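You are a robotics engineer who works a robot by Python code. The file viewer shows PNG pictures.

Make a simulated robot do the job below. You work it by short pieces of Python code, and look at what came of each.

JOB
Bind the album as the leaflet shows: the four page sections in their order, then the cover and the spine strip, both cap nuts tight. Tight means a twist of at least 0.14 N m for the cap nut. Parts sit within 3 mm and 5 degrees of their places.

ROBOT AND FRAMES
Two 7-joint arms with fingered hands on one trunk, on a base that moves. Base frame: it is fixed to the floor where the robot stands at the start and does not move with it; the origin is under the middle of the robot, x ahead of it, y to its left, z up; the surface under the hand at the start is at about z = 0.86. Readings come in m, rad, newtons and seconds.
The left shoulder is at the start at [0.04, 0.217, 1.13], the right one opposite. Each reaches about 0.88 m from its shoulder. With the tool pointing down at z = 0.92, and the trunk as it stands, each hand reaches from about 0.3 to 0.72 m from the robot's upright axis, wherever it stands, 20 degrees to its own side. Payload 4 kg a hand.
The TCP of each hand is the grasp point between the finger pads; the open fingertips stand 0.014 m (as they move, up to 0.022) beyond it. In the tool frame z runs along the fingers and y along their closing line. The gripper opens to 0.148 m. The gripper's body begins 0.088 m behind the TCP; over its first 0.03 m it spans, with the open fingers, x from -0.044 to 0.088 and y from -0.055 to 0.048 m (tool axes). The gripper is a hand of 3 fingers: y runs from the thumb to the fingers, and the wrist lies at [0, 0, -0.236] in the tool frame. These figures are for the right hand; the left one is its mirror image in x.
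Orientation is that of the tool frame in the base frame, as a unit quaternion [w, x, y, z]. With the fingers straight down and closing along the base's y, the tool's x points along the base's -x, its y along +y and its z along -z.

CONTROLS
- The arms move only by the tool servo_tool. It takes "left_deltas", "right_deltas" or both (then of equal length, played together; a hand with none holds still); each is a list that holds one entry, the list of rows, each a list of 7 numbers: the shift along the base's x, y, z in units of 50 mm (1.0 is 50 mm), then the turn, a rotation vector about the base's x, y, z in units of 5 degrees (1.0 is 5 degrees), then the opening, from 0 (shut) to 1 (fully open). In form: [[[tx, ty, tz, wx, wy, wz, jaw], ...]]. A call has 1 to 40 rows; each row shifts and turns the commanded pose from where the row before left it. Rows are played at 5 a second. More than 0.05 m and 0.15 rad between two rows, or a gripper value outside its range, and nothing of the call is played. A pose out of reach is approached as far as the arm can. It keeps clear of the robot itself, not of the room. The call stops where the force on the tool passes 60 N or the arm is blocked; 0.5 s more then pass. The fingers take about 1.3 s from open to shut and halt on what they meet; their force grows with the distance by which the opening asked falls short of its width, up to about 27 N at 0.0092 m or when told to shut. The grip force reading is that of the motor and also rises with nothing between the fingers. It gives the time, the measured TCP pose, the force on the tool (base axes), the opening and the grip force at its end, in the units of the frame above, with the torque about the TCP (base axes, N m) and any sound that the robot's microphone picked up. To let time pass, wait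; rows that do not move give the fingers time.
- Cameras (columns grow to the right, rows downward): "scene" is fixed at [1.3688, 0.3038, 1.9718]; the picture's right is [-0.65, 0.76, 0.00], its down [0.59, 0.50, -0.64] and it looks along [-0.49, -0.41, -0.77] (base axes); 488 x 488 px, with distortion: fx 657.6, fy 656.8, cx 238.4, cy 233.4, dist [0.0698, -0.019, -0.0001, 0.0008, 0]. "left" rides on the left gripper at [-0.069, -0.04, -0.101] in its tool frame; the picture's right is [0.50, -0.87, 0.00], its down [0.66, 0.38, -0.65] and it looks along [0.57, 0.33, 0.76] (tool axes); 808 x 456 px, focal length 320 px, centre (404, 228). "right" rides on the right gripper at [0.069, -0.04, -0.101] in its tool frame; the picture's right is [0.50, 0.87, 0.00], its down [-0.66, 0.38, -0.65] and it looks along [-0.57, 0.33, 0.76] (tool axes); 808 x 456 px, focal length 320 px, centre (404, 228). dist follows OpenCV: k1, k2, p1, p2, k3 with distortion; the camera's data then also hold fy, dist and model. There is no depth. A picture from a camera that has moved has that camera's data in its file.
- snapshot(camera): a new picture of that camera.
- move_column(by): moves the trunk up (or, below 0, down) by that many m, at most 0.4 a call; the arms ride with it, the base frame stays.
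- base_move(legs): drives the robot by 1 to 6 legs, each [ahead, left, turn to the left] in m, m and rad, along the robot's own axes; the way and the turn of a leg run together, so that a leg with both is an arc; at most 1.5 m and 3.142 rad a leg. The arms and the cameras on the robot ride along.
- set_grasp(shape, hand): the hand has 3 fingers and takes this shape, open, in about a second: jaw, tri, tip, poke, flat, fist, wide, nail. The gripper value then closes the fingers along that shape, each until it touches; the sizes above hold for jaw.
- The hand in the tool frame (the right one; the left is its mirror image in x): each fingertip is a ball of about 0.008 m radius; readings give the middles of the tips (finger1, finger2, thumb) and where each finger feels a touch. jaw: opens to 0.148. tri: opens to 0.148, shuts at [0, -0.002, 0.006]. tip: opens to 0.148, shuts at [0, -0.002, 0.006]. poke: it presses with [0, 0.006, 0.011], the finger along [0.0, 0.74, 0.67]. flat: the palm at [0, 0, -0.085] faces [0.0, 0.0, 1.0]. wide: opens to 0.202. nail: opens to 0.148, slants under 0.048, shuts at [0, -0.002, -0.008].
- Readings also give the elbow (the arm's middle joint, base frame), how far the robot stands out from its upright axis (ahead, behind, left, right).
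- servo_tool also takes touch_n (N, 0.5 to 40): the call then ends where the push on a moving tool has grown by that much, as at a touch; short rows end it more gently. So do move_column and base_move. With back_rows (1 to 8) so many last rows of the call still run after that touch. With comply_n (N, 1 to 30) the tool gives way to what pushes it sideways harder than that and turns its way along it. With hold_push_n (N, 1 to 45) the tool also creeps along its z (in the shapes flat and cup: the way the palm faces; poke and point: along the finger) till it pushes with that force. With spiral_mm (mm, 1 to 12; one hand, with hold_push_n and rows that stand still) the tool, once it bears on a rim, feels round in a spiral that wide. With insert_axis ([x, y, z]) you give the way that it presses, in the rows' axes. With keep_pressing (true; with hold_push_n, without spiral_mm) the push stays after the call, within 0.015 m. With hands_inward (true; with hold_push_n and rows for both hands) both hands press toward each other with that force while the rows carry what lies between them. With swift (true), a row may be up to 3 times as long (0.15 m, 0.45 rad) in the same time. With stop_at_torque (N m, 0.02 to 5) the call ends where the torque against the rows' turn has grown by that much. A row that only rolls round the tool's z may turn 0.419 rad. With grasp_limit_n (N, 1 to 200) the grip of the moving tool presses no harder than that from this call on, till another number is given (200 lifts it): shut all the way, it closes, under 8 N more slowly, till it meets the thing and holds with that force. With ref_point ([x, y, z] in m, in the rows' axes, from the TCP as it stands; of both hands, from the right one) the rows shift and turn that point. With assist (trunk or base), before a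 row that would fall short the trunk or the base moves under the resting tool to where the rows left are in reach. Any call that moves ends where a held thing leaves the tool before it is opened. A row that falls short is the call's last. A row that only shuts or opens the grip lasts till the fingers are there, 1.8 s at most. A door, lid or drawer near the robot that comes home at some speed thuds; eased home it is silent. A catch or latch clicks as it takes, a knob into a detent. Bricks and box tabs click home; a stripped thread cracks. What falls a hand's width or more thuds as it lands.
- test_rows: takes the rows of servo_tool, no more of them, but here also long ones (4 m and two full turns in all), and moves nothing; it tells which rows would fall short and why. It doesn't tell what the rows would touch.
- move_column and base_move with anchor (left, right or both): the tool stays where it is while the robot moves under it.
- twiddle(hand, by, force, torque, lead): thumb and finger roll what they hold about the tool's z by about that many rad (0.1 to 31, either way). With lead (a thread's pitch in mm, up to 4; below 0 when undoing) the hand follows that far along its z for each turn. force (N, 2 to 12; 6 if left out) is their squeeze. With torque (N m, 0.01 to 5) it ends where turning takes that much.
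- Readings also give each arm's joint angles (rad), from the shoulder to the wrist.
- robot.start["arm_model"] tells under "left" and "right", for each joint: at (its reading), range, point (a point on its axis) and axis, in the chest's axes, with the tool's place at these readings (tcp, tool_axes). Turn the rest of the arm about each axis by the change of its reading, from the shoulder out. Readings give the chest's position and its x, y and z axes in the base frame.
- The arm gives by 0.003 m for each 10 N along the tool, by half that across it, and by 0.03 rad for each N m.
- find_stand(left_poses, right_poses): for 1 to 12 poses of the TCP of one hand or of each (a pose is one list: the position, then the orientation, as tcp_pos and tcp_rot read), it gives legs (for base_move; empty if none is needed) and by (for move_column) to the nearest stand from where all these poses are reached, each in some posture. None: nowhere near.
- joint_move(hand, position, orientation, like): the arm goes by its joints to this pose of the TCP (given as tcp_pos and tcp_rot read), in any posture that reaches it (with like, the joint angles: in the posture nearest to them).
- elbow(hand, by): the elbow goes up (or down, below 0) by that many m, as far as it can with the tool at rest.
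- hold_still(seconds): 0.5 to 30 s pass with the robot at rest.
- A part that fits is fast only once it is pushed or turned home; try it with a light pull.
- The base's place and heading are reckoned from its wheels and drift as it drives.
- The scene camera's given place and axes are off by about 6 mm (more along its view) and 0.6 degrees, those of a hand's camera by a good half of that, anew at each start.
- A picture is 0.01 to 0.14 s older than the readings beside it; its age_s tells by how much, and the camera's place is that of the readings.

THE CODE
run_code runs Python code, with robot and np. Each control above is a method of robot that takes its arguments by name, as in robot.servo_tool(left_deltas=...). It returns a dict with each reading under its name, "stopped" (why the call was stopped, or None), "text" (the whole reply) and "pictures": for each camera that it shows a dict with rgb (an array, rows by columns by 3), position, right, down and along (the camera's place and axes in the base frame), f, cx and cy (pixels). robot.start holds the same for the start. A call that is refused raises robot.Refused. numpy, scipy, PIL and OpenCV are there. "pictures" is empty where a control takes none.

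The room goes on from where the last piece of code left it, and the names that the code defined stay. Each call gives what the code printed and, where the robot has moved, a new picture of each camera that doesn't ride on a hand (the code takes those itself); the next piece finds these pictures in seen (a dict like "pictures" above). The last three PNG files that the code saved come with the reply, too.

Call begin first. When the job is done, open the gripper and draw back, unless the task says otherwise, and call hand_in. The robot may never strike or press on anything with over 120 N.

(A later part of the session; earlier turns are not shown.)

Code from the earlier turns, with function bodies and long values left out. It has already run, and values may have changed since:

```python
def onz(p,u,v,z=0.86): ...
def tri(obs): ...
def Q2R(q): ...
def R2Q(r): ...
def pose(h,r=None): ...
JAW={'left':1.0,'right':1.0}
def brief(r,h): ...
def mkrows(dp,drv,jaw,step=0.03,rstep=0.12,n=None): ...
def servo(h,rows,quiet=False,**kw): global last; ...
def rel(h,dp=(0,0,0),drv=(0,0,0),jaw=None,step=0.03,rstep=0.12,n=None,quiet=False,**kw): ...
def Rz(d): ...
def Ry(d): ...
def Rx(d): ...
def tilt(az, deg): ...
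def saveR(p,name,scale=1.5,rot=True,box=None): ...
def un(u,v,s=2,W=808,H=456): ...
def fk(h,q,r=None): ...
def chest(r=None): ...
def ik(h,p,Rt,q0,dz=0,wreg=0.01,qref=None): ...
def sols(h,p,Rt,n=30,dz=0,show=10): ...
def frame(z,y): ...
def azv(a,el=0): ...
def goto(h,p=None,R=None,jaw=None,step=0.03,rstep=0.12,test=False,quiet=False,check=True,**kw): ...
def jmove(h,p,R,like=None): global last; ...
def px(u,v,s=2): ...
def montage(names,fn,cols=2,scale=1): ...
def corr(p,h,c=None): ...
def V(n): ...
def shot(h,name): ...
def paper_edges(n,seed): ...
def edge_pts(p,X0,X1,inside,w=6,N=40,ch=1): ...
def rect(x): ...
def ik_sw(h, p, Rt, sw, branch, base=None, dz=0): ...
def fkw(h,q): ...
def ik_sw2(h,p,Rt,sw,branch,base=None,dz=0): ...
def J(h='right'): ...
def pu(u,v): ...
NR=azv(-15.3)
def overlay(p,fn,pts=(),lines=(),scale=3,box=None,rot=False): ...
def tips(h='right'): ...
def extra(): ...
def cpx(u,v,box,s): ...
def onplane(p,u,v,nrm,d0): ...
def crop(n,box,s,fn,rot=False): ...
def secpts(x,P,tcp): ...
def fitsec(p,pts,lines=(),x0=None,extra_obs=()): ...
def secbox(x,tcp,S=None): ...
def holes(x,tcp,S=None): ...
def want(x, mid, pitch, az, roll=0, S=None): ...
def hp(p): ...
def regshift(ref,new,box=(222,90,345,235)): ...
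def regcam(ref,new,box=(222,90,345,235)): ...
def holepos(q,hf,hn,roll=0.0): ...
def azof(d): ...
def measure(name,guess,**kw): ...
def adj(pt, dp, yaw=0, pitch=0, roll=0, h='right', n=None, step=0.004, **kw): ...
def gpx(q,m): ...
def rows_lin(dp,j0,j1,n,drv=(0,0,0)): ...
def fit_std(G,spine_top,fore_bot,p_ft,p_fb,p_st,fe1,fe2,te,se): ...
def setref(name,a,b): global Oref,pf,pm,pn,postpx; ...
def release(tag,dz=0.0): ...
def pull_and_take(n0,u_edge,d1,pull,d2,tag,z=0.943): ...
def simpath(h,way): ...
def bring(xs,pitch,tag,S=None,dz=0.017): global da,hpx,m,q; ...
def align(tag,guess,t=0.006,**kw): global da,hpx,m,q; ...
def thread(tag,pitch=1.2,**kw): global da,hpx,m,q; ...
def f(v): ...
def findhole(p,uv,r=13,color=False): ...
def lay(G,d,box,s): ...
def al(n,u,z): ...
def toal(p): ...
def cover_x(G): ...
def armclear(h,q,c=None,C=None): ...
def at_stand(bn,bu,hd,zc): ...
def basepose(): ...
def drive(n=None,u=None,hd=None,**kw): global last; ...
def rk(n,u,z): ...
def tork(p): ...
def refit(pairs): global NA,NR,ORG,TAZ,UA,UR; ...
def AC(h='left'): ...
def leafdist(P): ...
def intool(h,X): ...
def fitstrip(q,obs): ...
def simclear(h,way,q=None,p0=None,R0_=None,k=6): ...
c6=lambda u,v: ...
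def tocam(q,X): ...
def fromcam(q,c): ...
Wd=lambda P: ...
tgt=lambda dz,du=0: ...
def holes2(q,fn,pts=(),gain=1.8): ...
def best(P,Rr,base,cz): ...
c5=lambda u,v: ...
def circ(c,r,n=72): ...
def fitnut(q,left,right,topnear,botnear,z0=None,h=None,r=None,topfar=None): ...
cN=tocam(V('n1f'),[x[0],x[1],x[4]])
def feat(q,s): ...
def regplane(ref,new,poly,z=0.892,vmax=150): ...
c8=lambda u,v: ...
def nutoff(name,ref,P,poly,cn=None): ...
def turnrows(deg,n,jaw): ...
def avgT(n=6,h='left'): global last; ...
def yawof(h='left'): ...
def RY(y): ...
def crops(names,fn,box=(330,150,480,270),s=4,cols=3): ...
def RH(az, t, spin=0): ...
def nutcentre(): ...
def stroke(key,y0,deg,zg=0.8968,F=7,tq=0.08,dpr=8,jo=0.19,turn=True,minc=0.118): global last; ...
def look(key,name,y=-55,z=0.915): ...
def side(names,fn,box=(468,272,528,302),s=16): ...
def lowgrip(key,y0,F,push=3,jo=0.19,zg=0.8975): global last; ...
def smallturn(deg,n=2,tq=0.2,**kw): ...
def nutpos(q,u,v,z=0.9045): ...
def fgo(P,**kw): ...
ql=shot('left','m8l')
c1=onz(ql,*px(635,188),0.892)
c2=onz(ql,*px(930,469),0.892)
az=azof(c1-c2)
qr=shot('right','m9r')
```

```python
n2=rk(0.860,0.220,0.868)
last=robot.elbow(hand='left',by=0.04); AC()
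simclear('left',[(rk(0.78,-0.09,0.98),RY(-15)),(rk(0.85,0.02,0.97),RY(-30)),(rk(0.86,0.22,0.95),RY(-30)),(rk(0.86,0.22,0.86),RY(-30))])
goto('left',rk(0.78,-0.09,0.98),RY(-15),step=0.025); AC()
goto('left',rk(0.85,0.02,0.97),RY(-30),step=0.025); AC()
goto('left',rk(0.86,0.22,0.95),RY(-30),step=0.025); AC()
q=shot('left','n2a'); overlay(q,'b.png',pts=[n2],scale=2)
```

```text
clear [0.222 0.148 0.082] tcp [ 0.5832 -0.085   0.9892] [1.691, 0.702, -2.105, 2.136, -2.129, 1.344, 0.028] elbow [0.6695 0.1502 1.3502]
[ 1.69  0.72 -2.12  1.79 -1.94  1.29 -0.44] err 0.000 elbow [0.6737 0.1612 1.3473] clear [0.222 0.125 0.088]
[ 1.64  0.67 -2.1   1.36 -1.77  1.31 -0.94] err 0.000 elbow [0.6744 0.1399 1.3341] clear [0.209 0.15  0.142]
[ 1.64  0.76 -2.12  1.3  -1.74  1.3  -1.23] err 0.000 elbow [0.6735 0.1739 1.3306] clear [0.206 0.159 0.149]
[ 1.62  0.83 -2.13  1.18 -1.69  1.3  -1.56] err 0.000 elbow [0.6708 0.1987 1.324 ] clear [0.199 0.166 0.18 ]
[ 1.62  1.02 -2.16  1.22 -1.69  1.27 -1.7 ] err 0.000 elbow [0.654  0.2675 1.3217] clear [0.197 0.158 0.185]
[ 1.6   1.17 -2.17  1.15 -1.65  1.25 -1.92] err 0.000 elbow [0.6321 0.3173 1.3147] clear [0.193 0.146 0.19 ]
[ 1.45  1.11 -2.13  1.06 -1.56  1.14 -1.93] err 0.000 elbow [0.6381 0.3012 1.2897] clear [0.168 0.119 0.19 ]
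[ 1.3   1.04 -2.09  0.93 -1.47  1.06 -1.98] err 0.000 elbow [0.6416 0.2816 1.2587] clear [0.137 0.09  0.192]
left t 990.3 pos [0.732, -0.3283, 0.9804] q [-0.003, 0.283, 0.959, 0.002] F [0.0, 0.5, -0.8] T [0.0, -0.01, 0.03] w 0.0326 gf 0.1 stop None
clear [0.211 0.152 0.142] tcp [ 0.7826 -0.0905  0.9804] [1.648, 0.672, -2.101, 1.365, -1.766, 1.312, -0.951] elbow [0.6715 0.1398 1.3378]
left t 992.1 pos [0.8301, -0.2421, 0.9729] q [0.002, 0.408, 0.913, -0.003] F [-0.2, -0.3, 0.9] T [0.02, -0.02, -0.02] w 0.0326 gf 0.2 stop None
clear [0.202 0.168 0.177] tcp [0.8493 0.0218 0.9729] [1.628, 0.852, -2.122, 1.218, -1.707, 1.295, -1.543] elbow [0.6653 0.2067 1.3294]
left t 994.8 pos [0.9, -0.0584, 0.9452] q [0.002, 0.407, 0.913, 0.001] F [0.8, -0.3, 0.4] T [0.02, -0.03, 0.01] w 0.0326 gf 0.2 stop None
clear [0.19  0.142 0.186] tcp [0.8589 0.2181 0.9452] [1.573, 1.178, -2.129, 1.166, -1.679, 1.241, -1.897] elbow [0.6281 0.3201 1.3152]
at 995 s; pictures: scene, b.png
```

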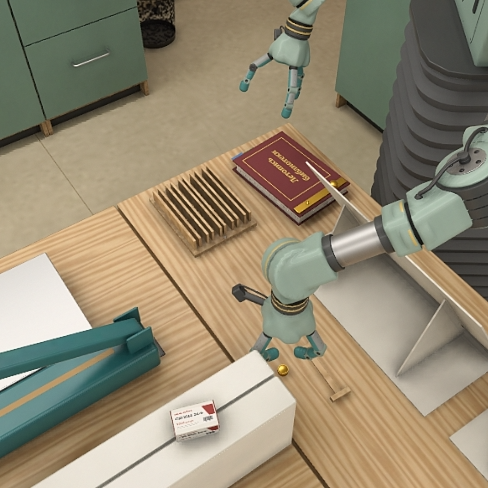

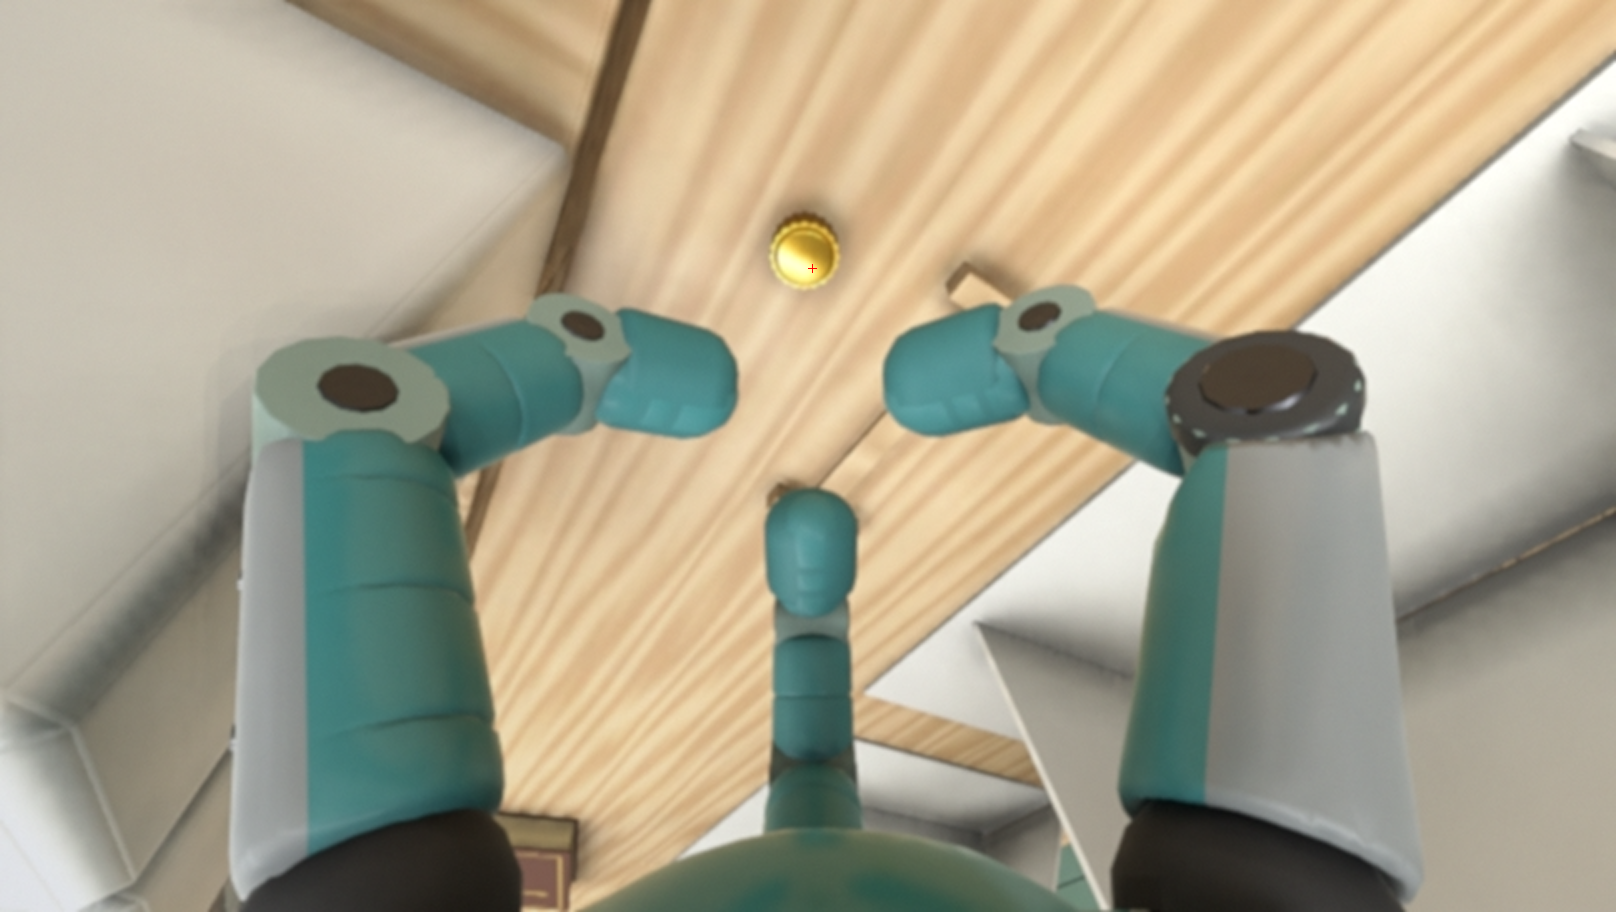

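```python
n2=nutpos(q,*px(805,255),0.868); print(tork(n2))
print([tork(onz(q,*px(*uv),0.86)) for uv in [(565,148),(290,0),(370,340),(0,690)]],'block',tork(onz(q,*px(950,292),0.87)),tork(onz(q,*px(970,272),0.87)))
```

```text
[0.8622 0.2166 0.868 ]
[array([0.9337, 0.2261, 0.86  ]), array([0.9996, 0.2255, 0.86  ]), array([0.9736, 0.3169, 0.86  ]), array([1.1304, 0.6612, 0.86  ])] block [0.8207 0.2055 0.87  ] [0.8196 0.1975 0.87  ]
at 995 s; pictures: none, as the robot has not moved
```

```python
goto('left',np.r_[n2[:2],0.935],RY(-58),jaw=0.2,rstep=0.1); AC()
goto('left',np.r_[n2[:2],0.885],RY(-58),step=0.006,touch_n=5); AC()
q=shot('left','n2b'); overlay(q,'b.png',pts=[n2],scale=2)
```

```text
left t 996.2 pos [0.9034, -0.0633, 0.9377] q [-0.001, 0.616, 0.788, -0.001] F [-0.3, 0.6, 0.3] T [-0.03, 0.01, -0.02] w 0.0293 gf 0.1 stop None
clear [0.183 0.137 0.192] tcp [0.8637 0.2145 0.9377] [1.532, 1.15, -2.114, 1.112, -1.644, 1.232, -2.416] elbow [0.6309 0.311  1.3048]
left t 998.8 pos [0.9022, -0.0593, 0.8854] q [-0.001, 0.615, 0.788, -0.001] F [-0.1, -0.2, 0.4] T [0.0, -0.04, 0.0] w 0.0293 gf 0.1 stop None
clear [0.153 0.105 0.19 ] tcp [0.8613 0.218  0.8854] [1.37, 1.094, -2.066, 1.009, -1.557, 1.119, -2.435] elbow [0.6366 0.2915 1.2748]
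at 999 s; pictures: scene, b.png
```

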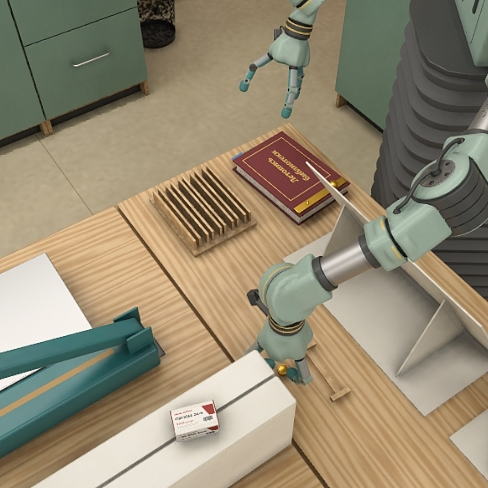

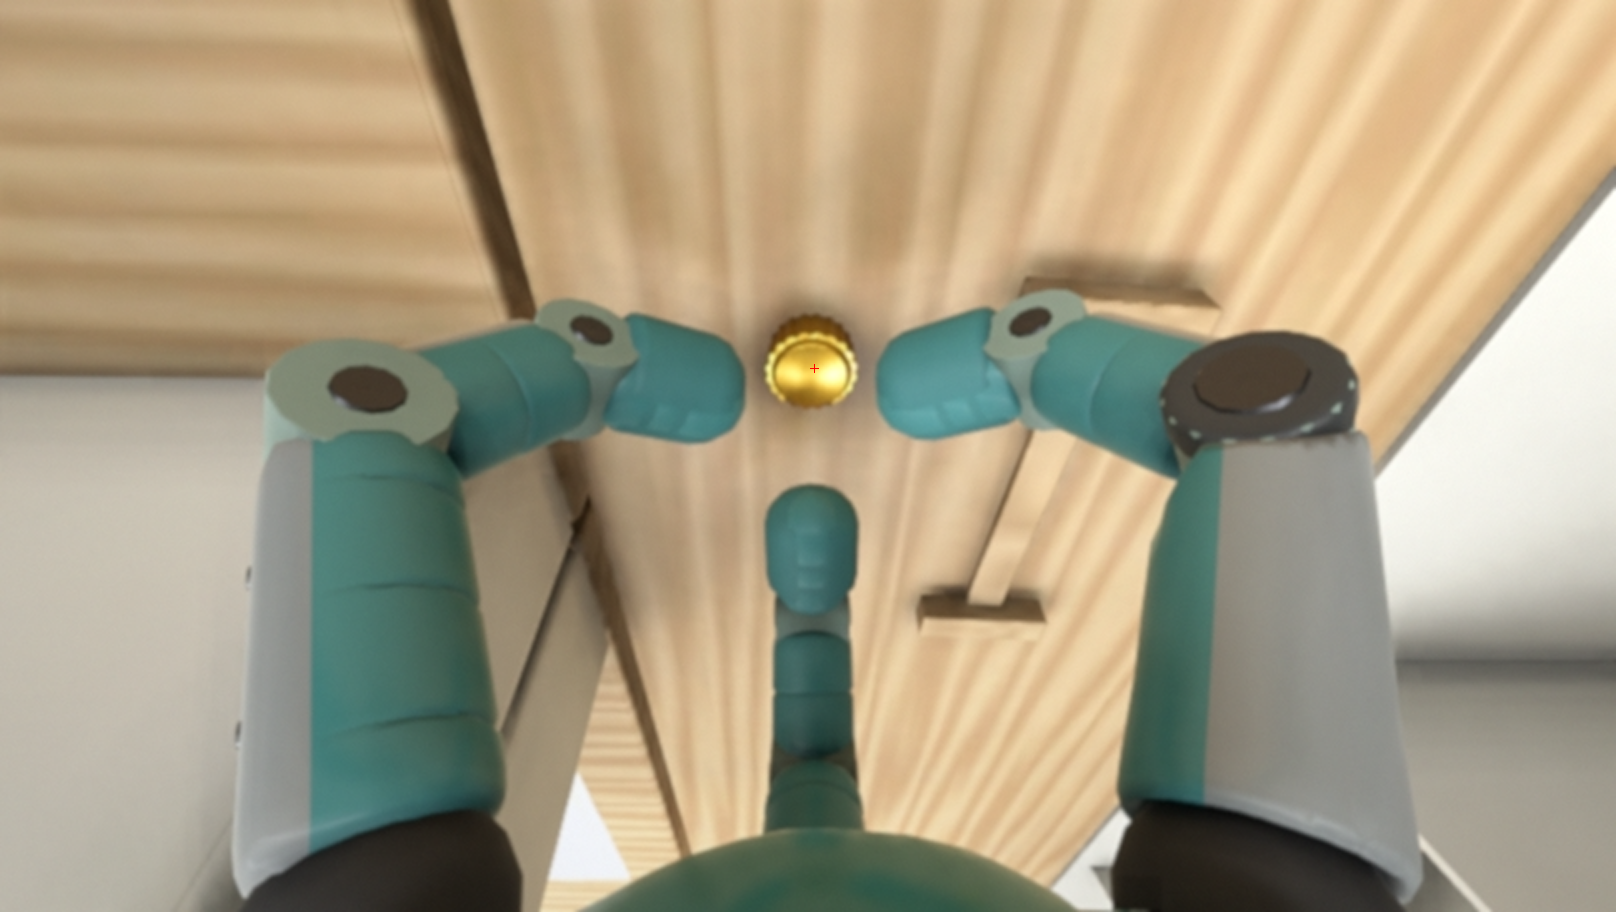

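```python
n2=nutpos(q,*px(811,369),0.868); print(tork(n2))
goto('left',np.r_[n2[:2],0.866],RY(-58),step=0.004,touch_n=4); AC()
q=shot('left','n2c'); overlay(q,'c.png',scale=5,box=(280,120,530,330))
rel('left',(0,0,-0.009),step=0.001,touch_n=3); extra(); AC()
r=servo('left',rows_lin((0,0,0),0.2,0.07,4)+[[0,0,0,0,0,0,0.07]]*5,grasp_limit_n=6,hold_push_n=3); extra(); print(last['left_fingertips'])
q=shot('left','n2d'); overlay(q,'a.png',scale=5,box=(280,120,530,330))
rel('left',(0,0,0.016),step=0.004); rel('left',n=3); extra(); print(last['left_fingertips'])
q=shot('left','n2e'); overlay(q,'b.png',scale=5,box=(280,120,530,330))
```

```text
[0.8611 0.2168 0.868 ]
left t 1000.3 pos [0.9006, -0.0608, 0.8637] q [-0.001, 0.615, 0.788, -0.001] F [0.2, 0.2, 0.1] T [-0.01, 0.01, -0.03] w 0.0293 gf 0.1 stop None
clear [0.138 0.092 0.191] tcp [0.8603 0.2161 0.8637] [1.302, 1.058, -2.044, 0.946, -1.515, 1.084, -2.459] elbow [0.6344 0.2859 1.2645]
left t 1002.7 pos [0.9035, -0.0596, 0.8603] q [0.0, 0.615, 0.788, 0.0] F [-0.3, -0.4, 1.8] T [0.05, 0.02, 0.0] w 0.0293 gf 0.0 stop stopped in row 9 (left hand): the force on the tool changed by as much as was asked; the commanded pose now lies on the row's line, as far along as the tool got
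['left_touch: [[-0.0158, 0.0102, 0.0002], [0.0164, 0.0108, -0.0001], [-0.0005, -0.0219, -0.0004]]', "stopped in row 9 (left hand): the force on the tool changed by as much as was asked; the commanded pose now lies on the row's line, as far along as the tool got"]
clear [0.134 0.088 0.193] tcp [0.8626 0.2181 0.8603] [1.283, 1.047, -2.033, 0.918, -1.501, 1.079, -2.477] elbow [0.6368 0.2828 1.2581]
left t 1005.6 pos [0.9036, -0.061, 0.8582] q [-0.001, 0.615, 0.788, -0.001] F [-0.7, -0.5, 2.7] T [-0.03, 0.06, 0.03] w 0.0191 gf 5.7 stop None
['left_mean force: [-0.48, -0.28, 2.36]', 'left_touch: [[-0.0076, 0.0039, -0.0101], [0.0073, 0.0051, -0.0085], [0.0003, -0.013, -0.0057]]', 'right_mean force: [-0.07, 0.16, 0.1]']
[[-0.0131, 0.008, -0.0097], [0.0127, 0.0082, -0.0099], [0.0003, -0.0176, -0.0085]]
left t 1006.8 pos [0.9016, -0.0602, 0.873] q [0.0, 0.615, 0.788, 0.0] F [-0.2, 0.3, -0.8] T [0.05, 0.02, 0.01] w 0.0187 gf 6.4 stop None
left t 1007.4 pos [0.9015, -0.06, 0.8729] q [0.0, 0.615, 0.788, 0.0] F [-0.2, -0.2, -0.8] T [-0.01, 0.01, -0.03] w 0.0187 gf 5.8 stop None
['left_mean force: [0.22, -0.28, -0.56]', 'left_touch: [[-0.0082, 0.0042, -0.0098], [0.0071, 0.0053, -0.0107], [-0.0005, -0.0111, -0.0089]]', 'right_mean force: [-0.33, 0.35, -0.15]']
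[[-0.0131, 0.008, -0.0097], [0.0127, 0.0082, -0.0099], [0.0003, -0.0176, -0.0085]]
at 1007 s; pictures: scene, c.png, a.png, b.png
```

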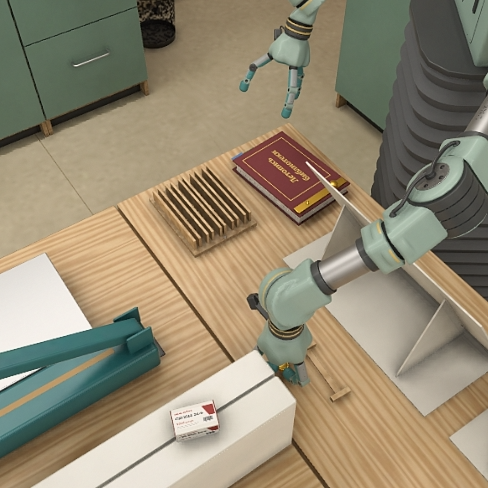

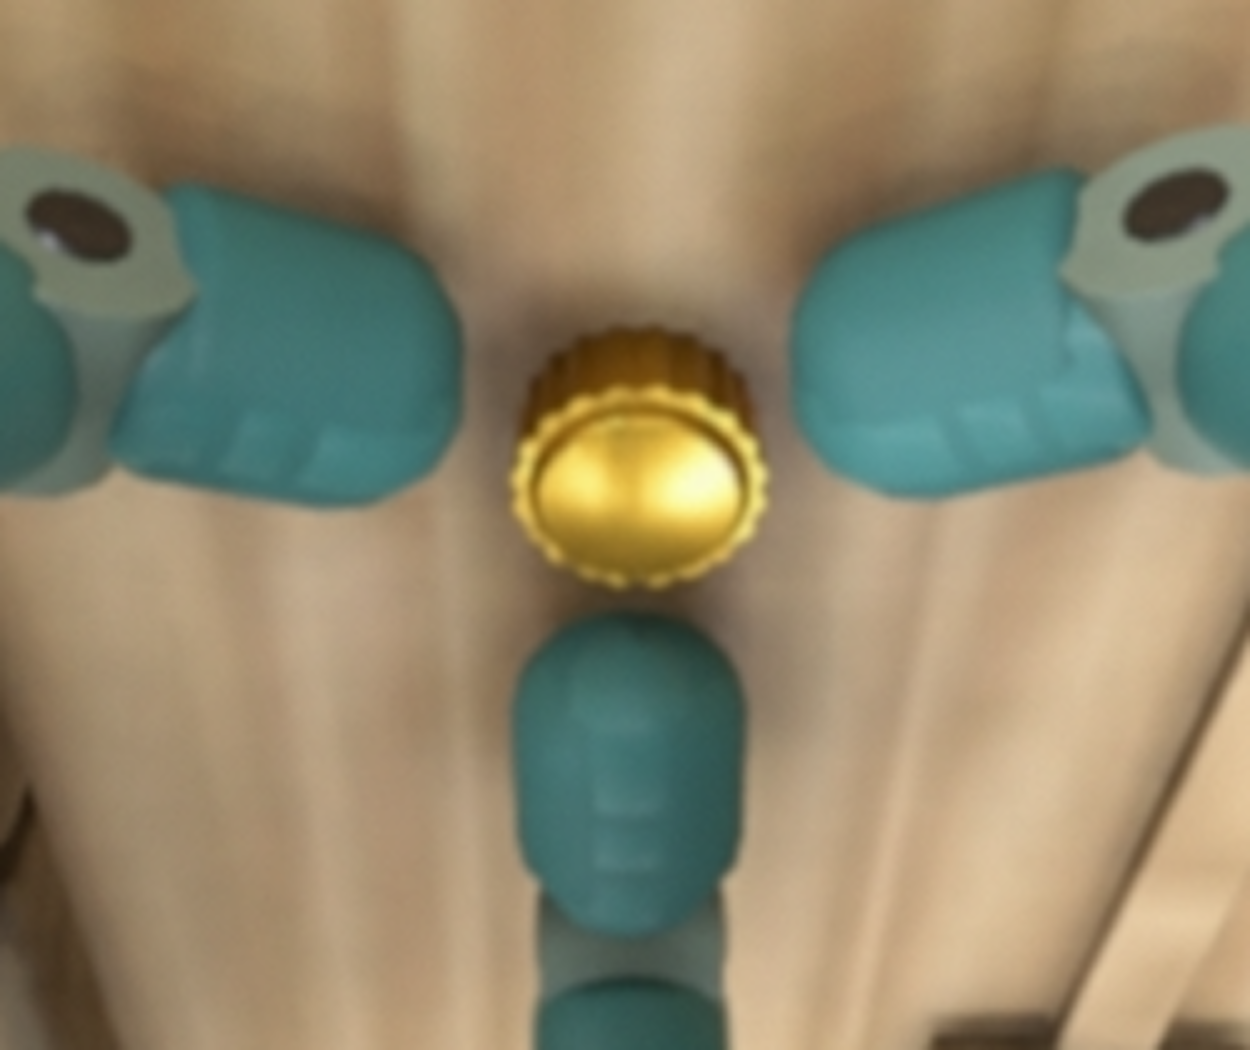

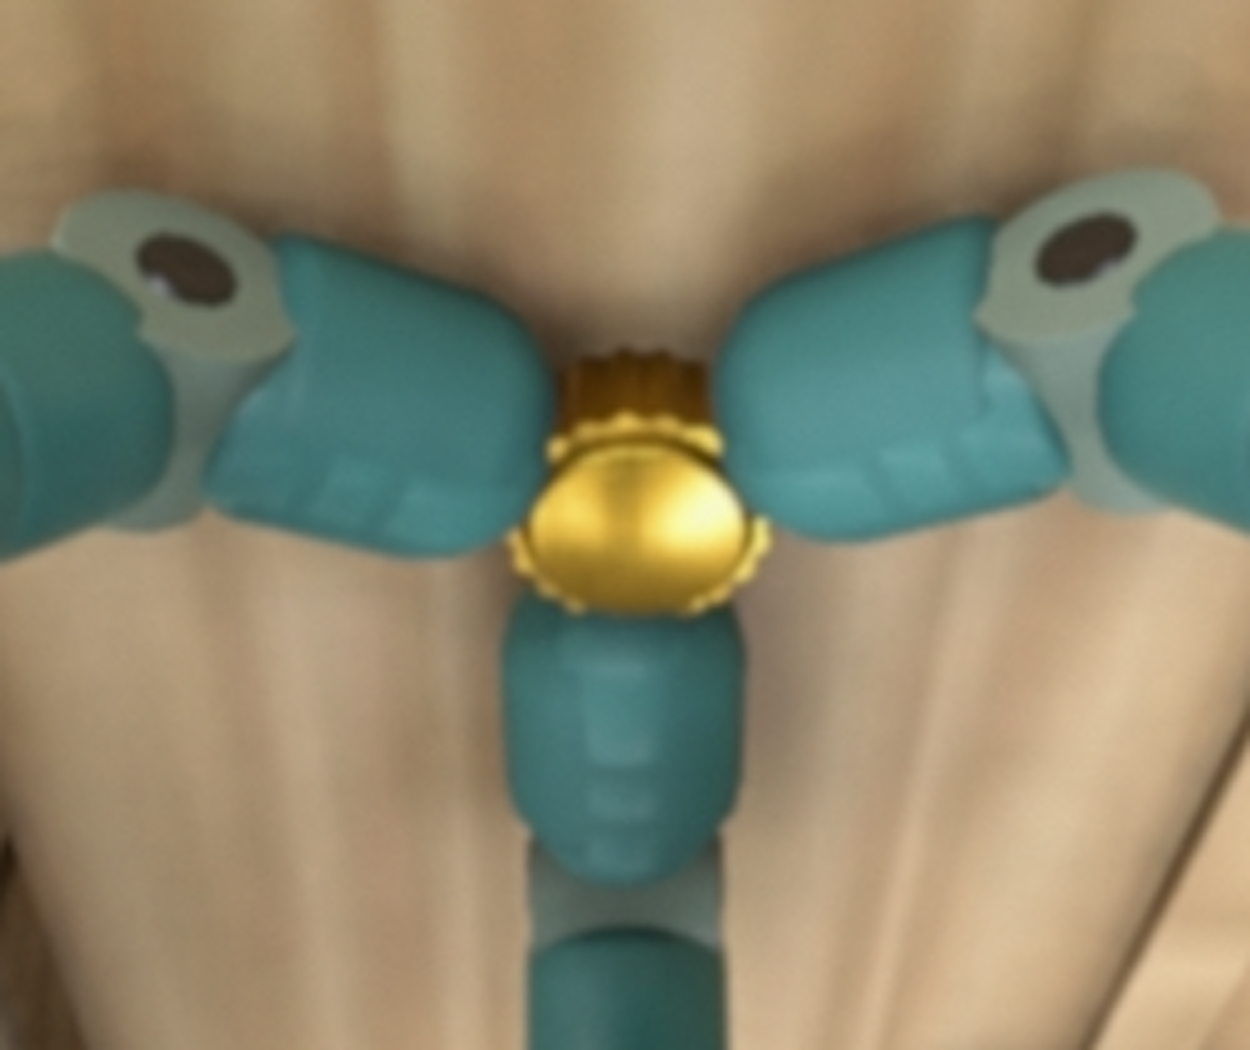

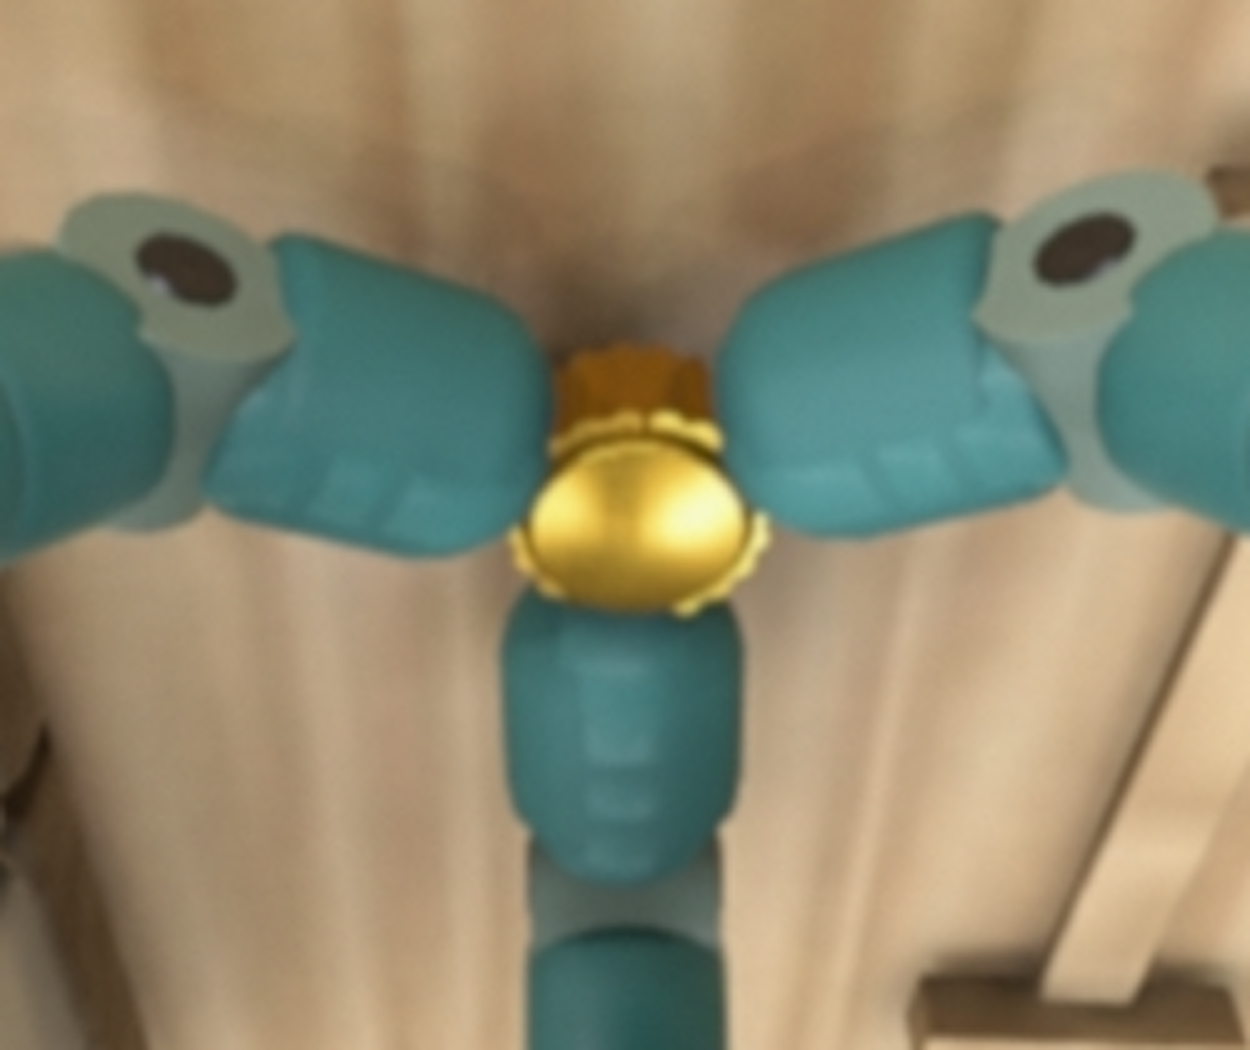

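```python
PF=rk(0.5924,-0.068,0.903)
goto('left',np.r_[n2[:2],0.955],RY(-58),step=0.012,quiet=True)
goto('left',rk(0.845,0.02,0.97),RY(-35),step=0.018,quiet=True); AC()
goto('left',rk(0.77,-0.09,0.98),RY(-15),step=0.018,quiet=True); AC()
goto('left',rk(0.60,-0.085,0.965),RY(0),step=0.018,quiet=True); AC(); extra()
goto('left',PF+[0,0,0.021],RY(0),step=0.008,touch_n=5); rel('left',n=2); AC(); extra()
q=shot('left','n2f'); overlay(q,'b.png',pts=[PF,PF-[0,0,0.008],fromcam(q,cN)],scale=8,box=(330,120,480,260)); overlay(q,'a.png',scale=2)
print(tork(fromcam(q,cN)),tork(PF))
```

```text
clear [0.193 0.163 0.174] tcp [0.8474 0.0209 0.9717] [1.62, 0.869, -2.066, 1.239, -1.765, 1.353, -1.635] elbow [0.6638 0.2084 1.3185]
clear [0.199 0.144 0.13 ] tcp [ 0.7682 -0.0917  0.9807] [1.63, 0.709, -2.014, 1.449, -1.873, 1.395, -0.904] elbow [0.672  0.1533 1.3256]
clear [0.181 0.115 0.079] tcp [ 0.6032 -0.0841  0.9635] [1.567, 0.75, -1.988, 2.063, -2.194, 1.426, -0.012] elbow [0.6684 0.168  1.3056]
['left_touch: [[-0.0072, 0.0043, -0.0103], [0.0074, 0.0052, -0.0103], [-0.001, -0.0115, -0.0093]]']
left t 1020.0 pos [0.5571, -0.2454, 0.9237] q [-0.001, 0.156, 0.988, 0.0] F [0.3, 0.2, -0.5] T [0.01, -0.01, -0.03] w 0.0177 gf 5.7 stop None
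left t 1020.4 pos [0.5568, -0.2453, 0.924] q [-0.001, 0.156, 0.988, 0.0] F [0.1, -0.5, -0.6] T [-0.01, 0.0, 0.0] w 0.0177 gf 5.5 stop None
clear [0.159 0.091 0.066] tcp [ 0.5904 -0.0657  0.924 ] [1.477, 0.757, -2.033, 2.073, -2.295, 1.358, 0.065] elbow [0.6669 0.172  1.2853]
['left_mean force: [0.08, -0.11, -0.17]', 'left_touch: [[-0.0079, 0.0037, -0.0093], [0.0084, 0.0054, -0.0089], [-0.0005, -0.0113, -0.0095]]', 'right_mean force: [-0.08, 0.2, 0.17]']
[ 0.5916 -0.0671  0.9241] [ 0.5924 -0.068   0.903 ]
at 1020 s; pictures: scene, b.png, a.png
```

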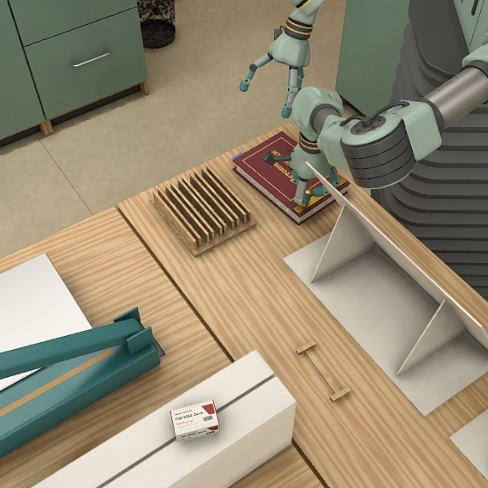

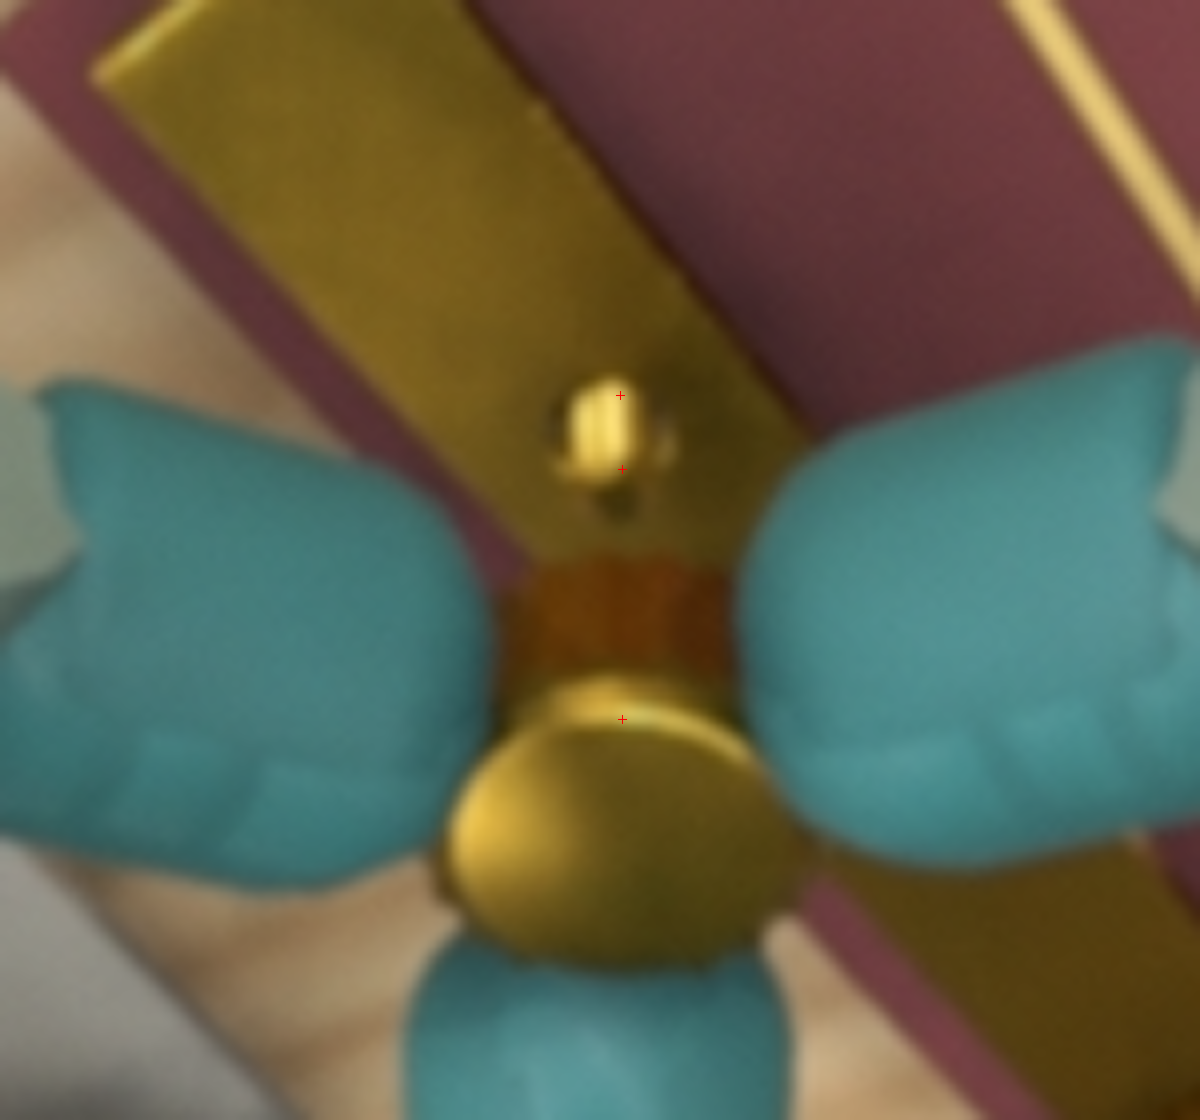

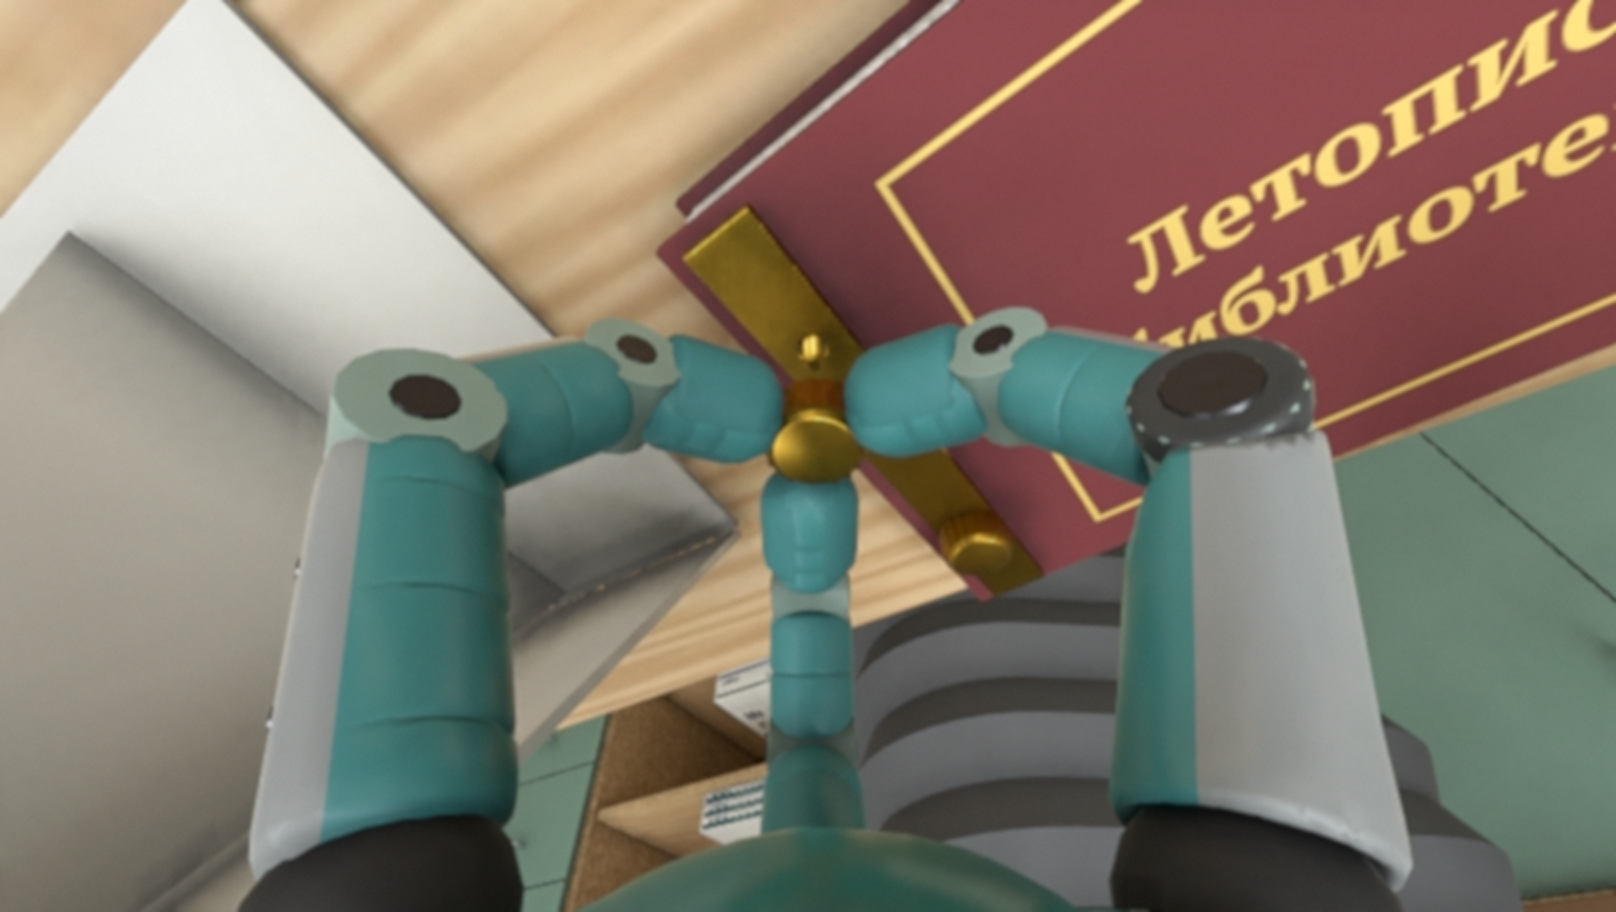

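```python
refF=q
a_=onz(refF,*c8(612,502),0.903); b_=onz(refF,*c8(608,425),0.8955); print(tork(a_),tork(b_))
PFr=np.r_[(a_[:2]+b_[:2])/2,0.903]
polyF=[(425,85),(560,5),(795,5),(795,140),(560,150),(470,145)]
last=robot.elbow(hand='left',by=0.04); AC()
q,d=nutoff('n2g',refF,PFr,polyF)
rel('left',(-d[0],-d[1],0.005-d[2]),step=0.003); rel('left',n=2); AC()
q,d=nutoff('n2h',refF,PFr,polyF)
rel('left',(-d[0],-d[1],0.0025-d[2]),n=2); rel('left',n=2)
q,d=nutoff('n2i',refF,PFr,polyF); overlay(q,'b.png',pts=[PFr,fromcam(q,cN)],scale=8,box=(330,120,480,260))
```

```text
[ 0.5908 -0.0665  0.903 ] [ 0.5913 -0.0665  0.8955]
clear [0.192 0.095 0.065] tcp [ 0.5904 -0.0661  0.9234] [1.599, 0.693, -2.227, 2.065, -2.215, 1.182, 0.178] elbow [0.6701 0.1512 1.3181]
reg mm [-0.17 -0.13  0.09] rms 0.03
nut - post (n,u,z) mm [ 0.28 -1.26 20.74]
left t 1023.4 pos [0.5563, -0.2464, 0.91] q [-0.001, 0.156, 0.988, 0.0] F [0.1, -0.1, -0.9] T [0.02, -0.02, 0.02] w 0.0177 gf 6.0 stop None
left t 1024.0 pos [0.5568, -0.2462, 0.9096] q [-0.001, 0.156, 0.988, 0.0] F [-0.5, 0.4, -1.1] T [0.01, 0.0, 0.01] w 0.0176 gf 6.4 stop None
clear [0.182 0.086 0.064] tcp [ 0.5906 -0.0666  0.9096] [1.566, 0.688, -2.229, 2.042, -2.238, 1.166, 0.185] elbow [0.6705 0.1479 1.3048]
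reg mm [-0.64 -0.74  0.14] rms 0.05
nut - post (n,u,z) mm [ 0.62 -0.48  6.7 ]
left t 1024.7 pos [0.555, -0.2457, 0.9063] q [-0.001, 0.156, 0.988, 0.0] F [0.1, -0.2, 0.2] T [0.0, 0.01, -0.01] w 0.0176 gf 6.3 stop None
left t 1025.2 pos [0.5555, -0.2454, 0.9059] q [-0.001, 0.156, 0.988, 0.0] F [-0.4, -0.1, 0.1] T [0.0, 0.02, 0.01] w 0.0174 gf 5.6 stop None
reg mm [-0.93 -1.15  0.95] rms 0.06
nut - post (n,u,z) mm [ 0.1  -0.28  2.74]
at 1025 s; pictures: scene, b.png
```

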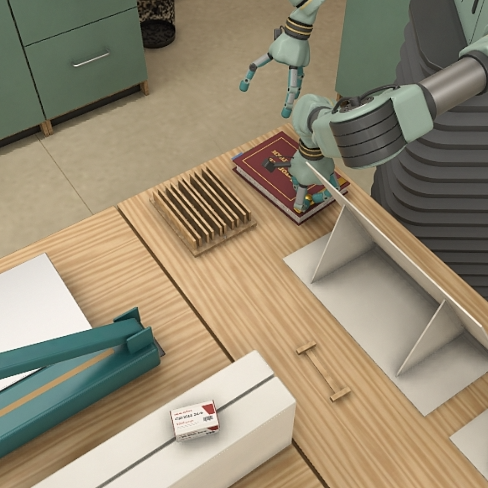

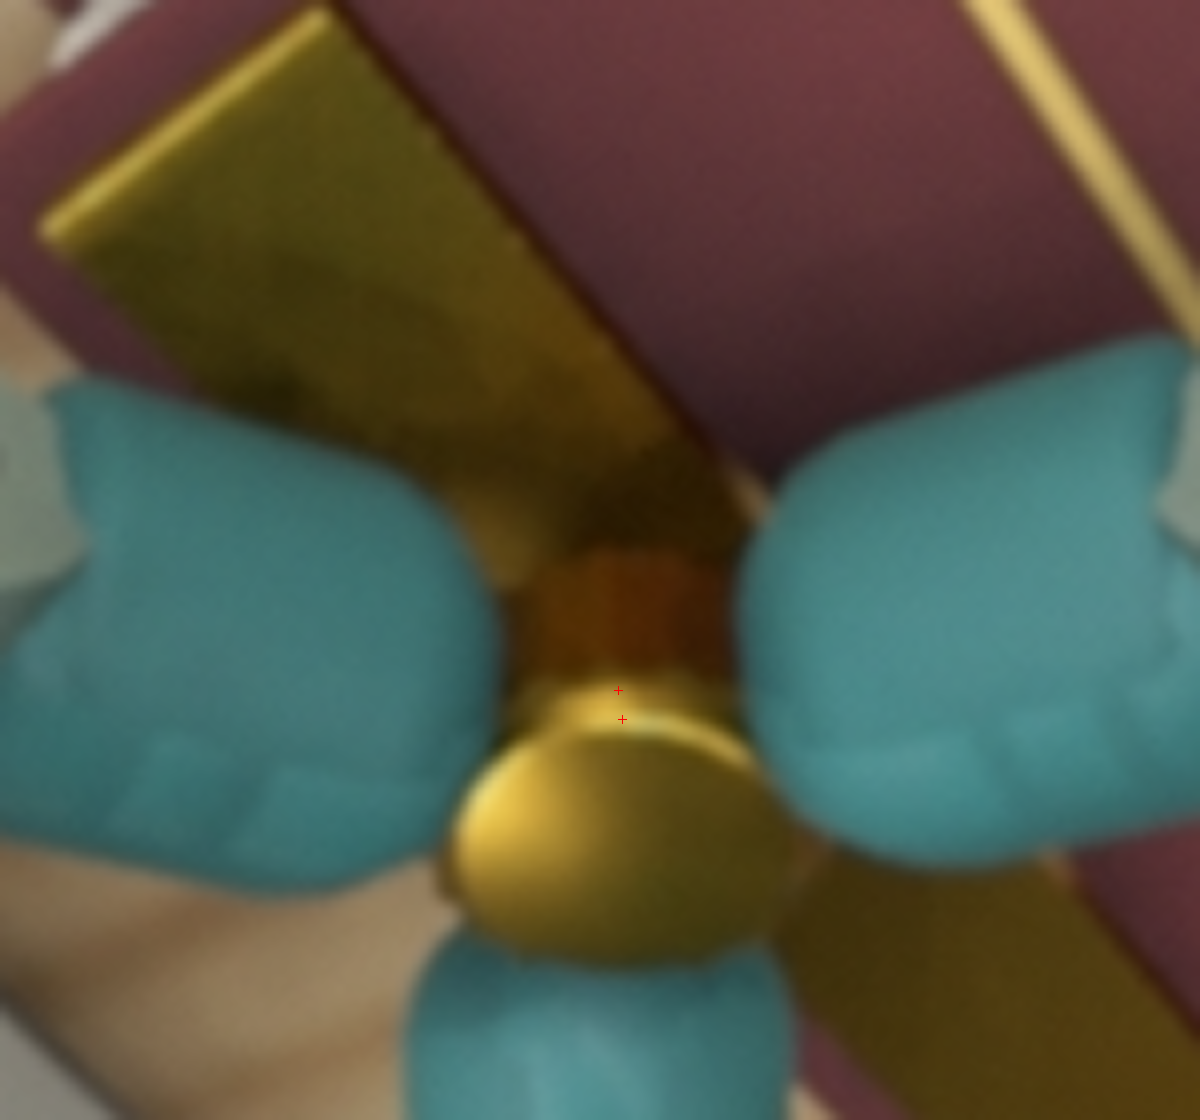

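```python
rel('left',(0,0,-0.007),step=0.0006,touch_n=3); extra()
q,d=nutoff('n2j',refF,PFr,polyF)
jg=JAW['left']; print(jg)
r=servo('left',[[0,0,0,0,0,0,jg]]*7,hold_push_n=3); extra(); AC()
q,d=nutoff('n2k',refF,PFr,polyF); overlay(q,'b.png',pts=[PFr,fromcam(q,cN)],scale=8,box=(330,120,480,260))
```

```text
left t 1028.1 pos [0.5552, -0.2466, 0.8974] q [-0.001, 0.156, 0.988, 0.0] F [-0.4, 0.5, 0.7] T [0.02, 0.0, -0.02] w 0.0174 gf 5.7 stop None
['left_touch: [[-0.008, 0.0037, -0.0098], [0.0066, 0.005, -0.0101], [-0.0005, -0.011, -0.0092]]']
reg mm [-0.94 -0.5  -0.22] rms 0.09
nut - post (n,u,z) mm [-0.35 -0.25 -5.46]
0.07
left t 1029.6 pos [0.5562, -0.2449, 0.8963] q [-0.001, 0.156, 0.988, 0.0] F [1.0, 3.1, 3.2] T [0.01, 0.03, -0.02] w 0.0178 gf 5.6 stop None
['left_mean force: [0.69, 1.54, 1.95]', 'left_touch: [[-0.0077, 0.005, -0.0101], [0.0076, 0.0047, -0.0091], [0.0, -0.0104, -0.0085]]', 'right_mean force: [-0.22, 0.15, 0.14]']
clear [0.172 0.08  0.064] tcp [ 0.5897 -0.0655  0.8963] [1.532, 0.679, -2.227, 2.019, -2.258, 1.152, 0.194] elbow [0.6699 0.1482 1.3002]
reg mm [-0.28  0.47 -1.27] rms 0.09
nut - post (n,u,z) mm [-0.28 -0.39 -6.28]
at 1030 s; pictures: scene, b.png
```

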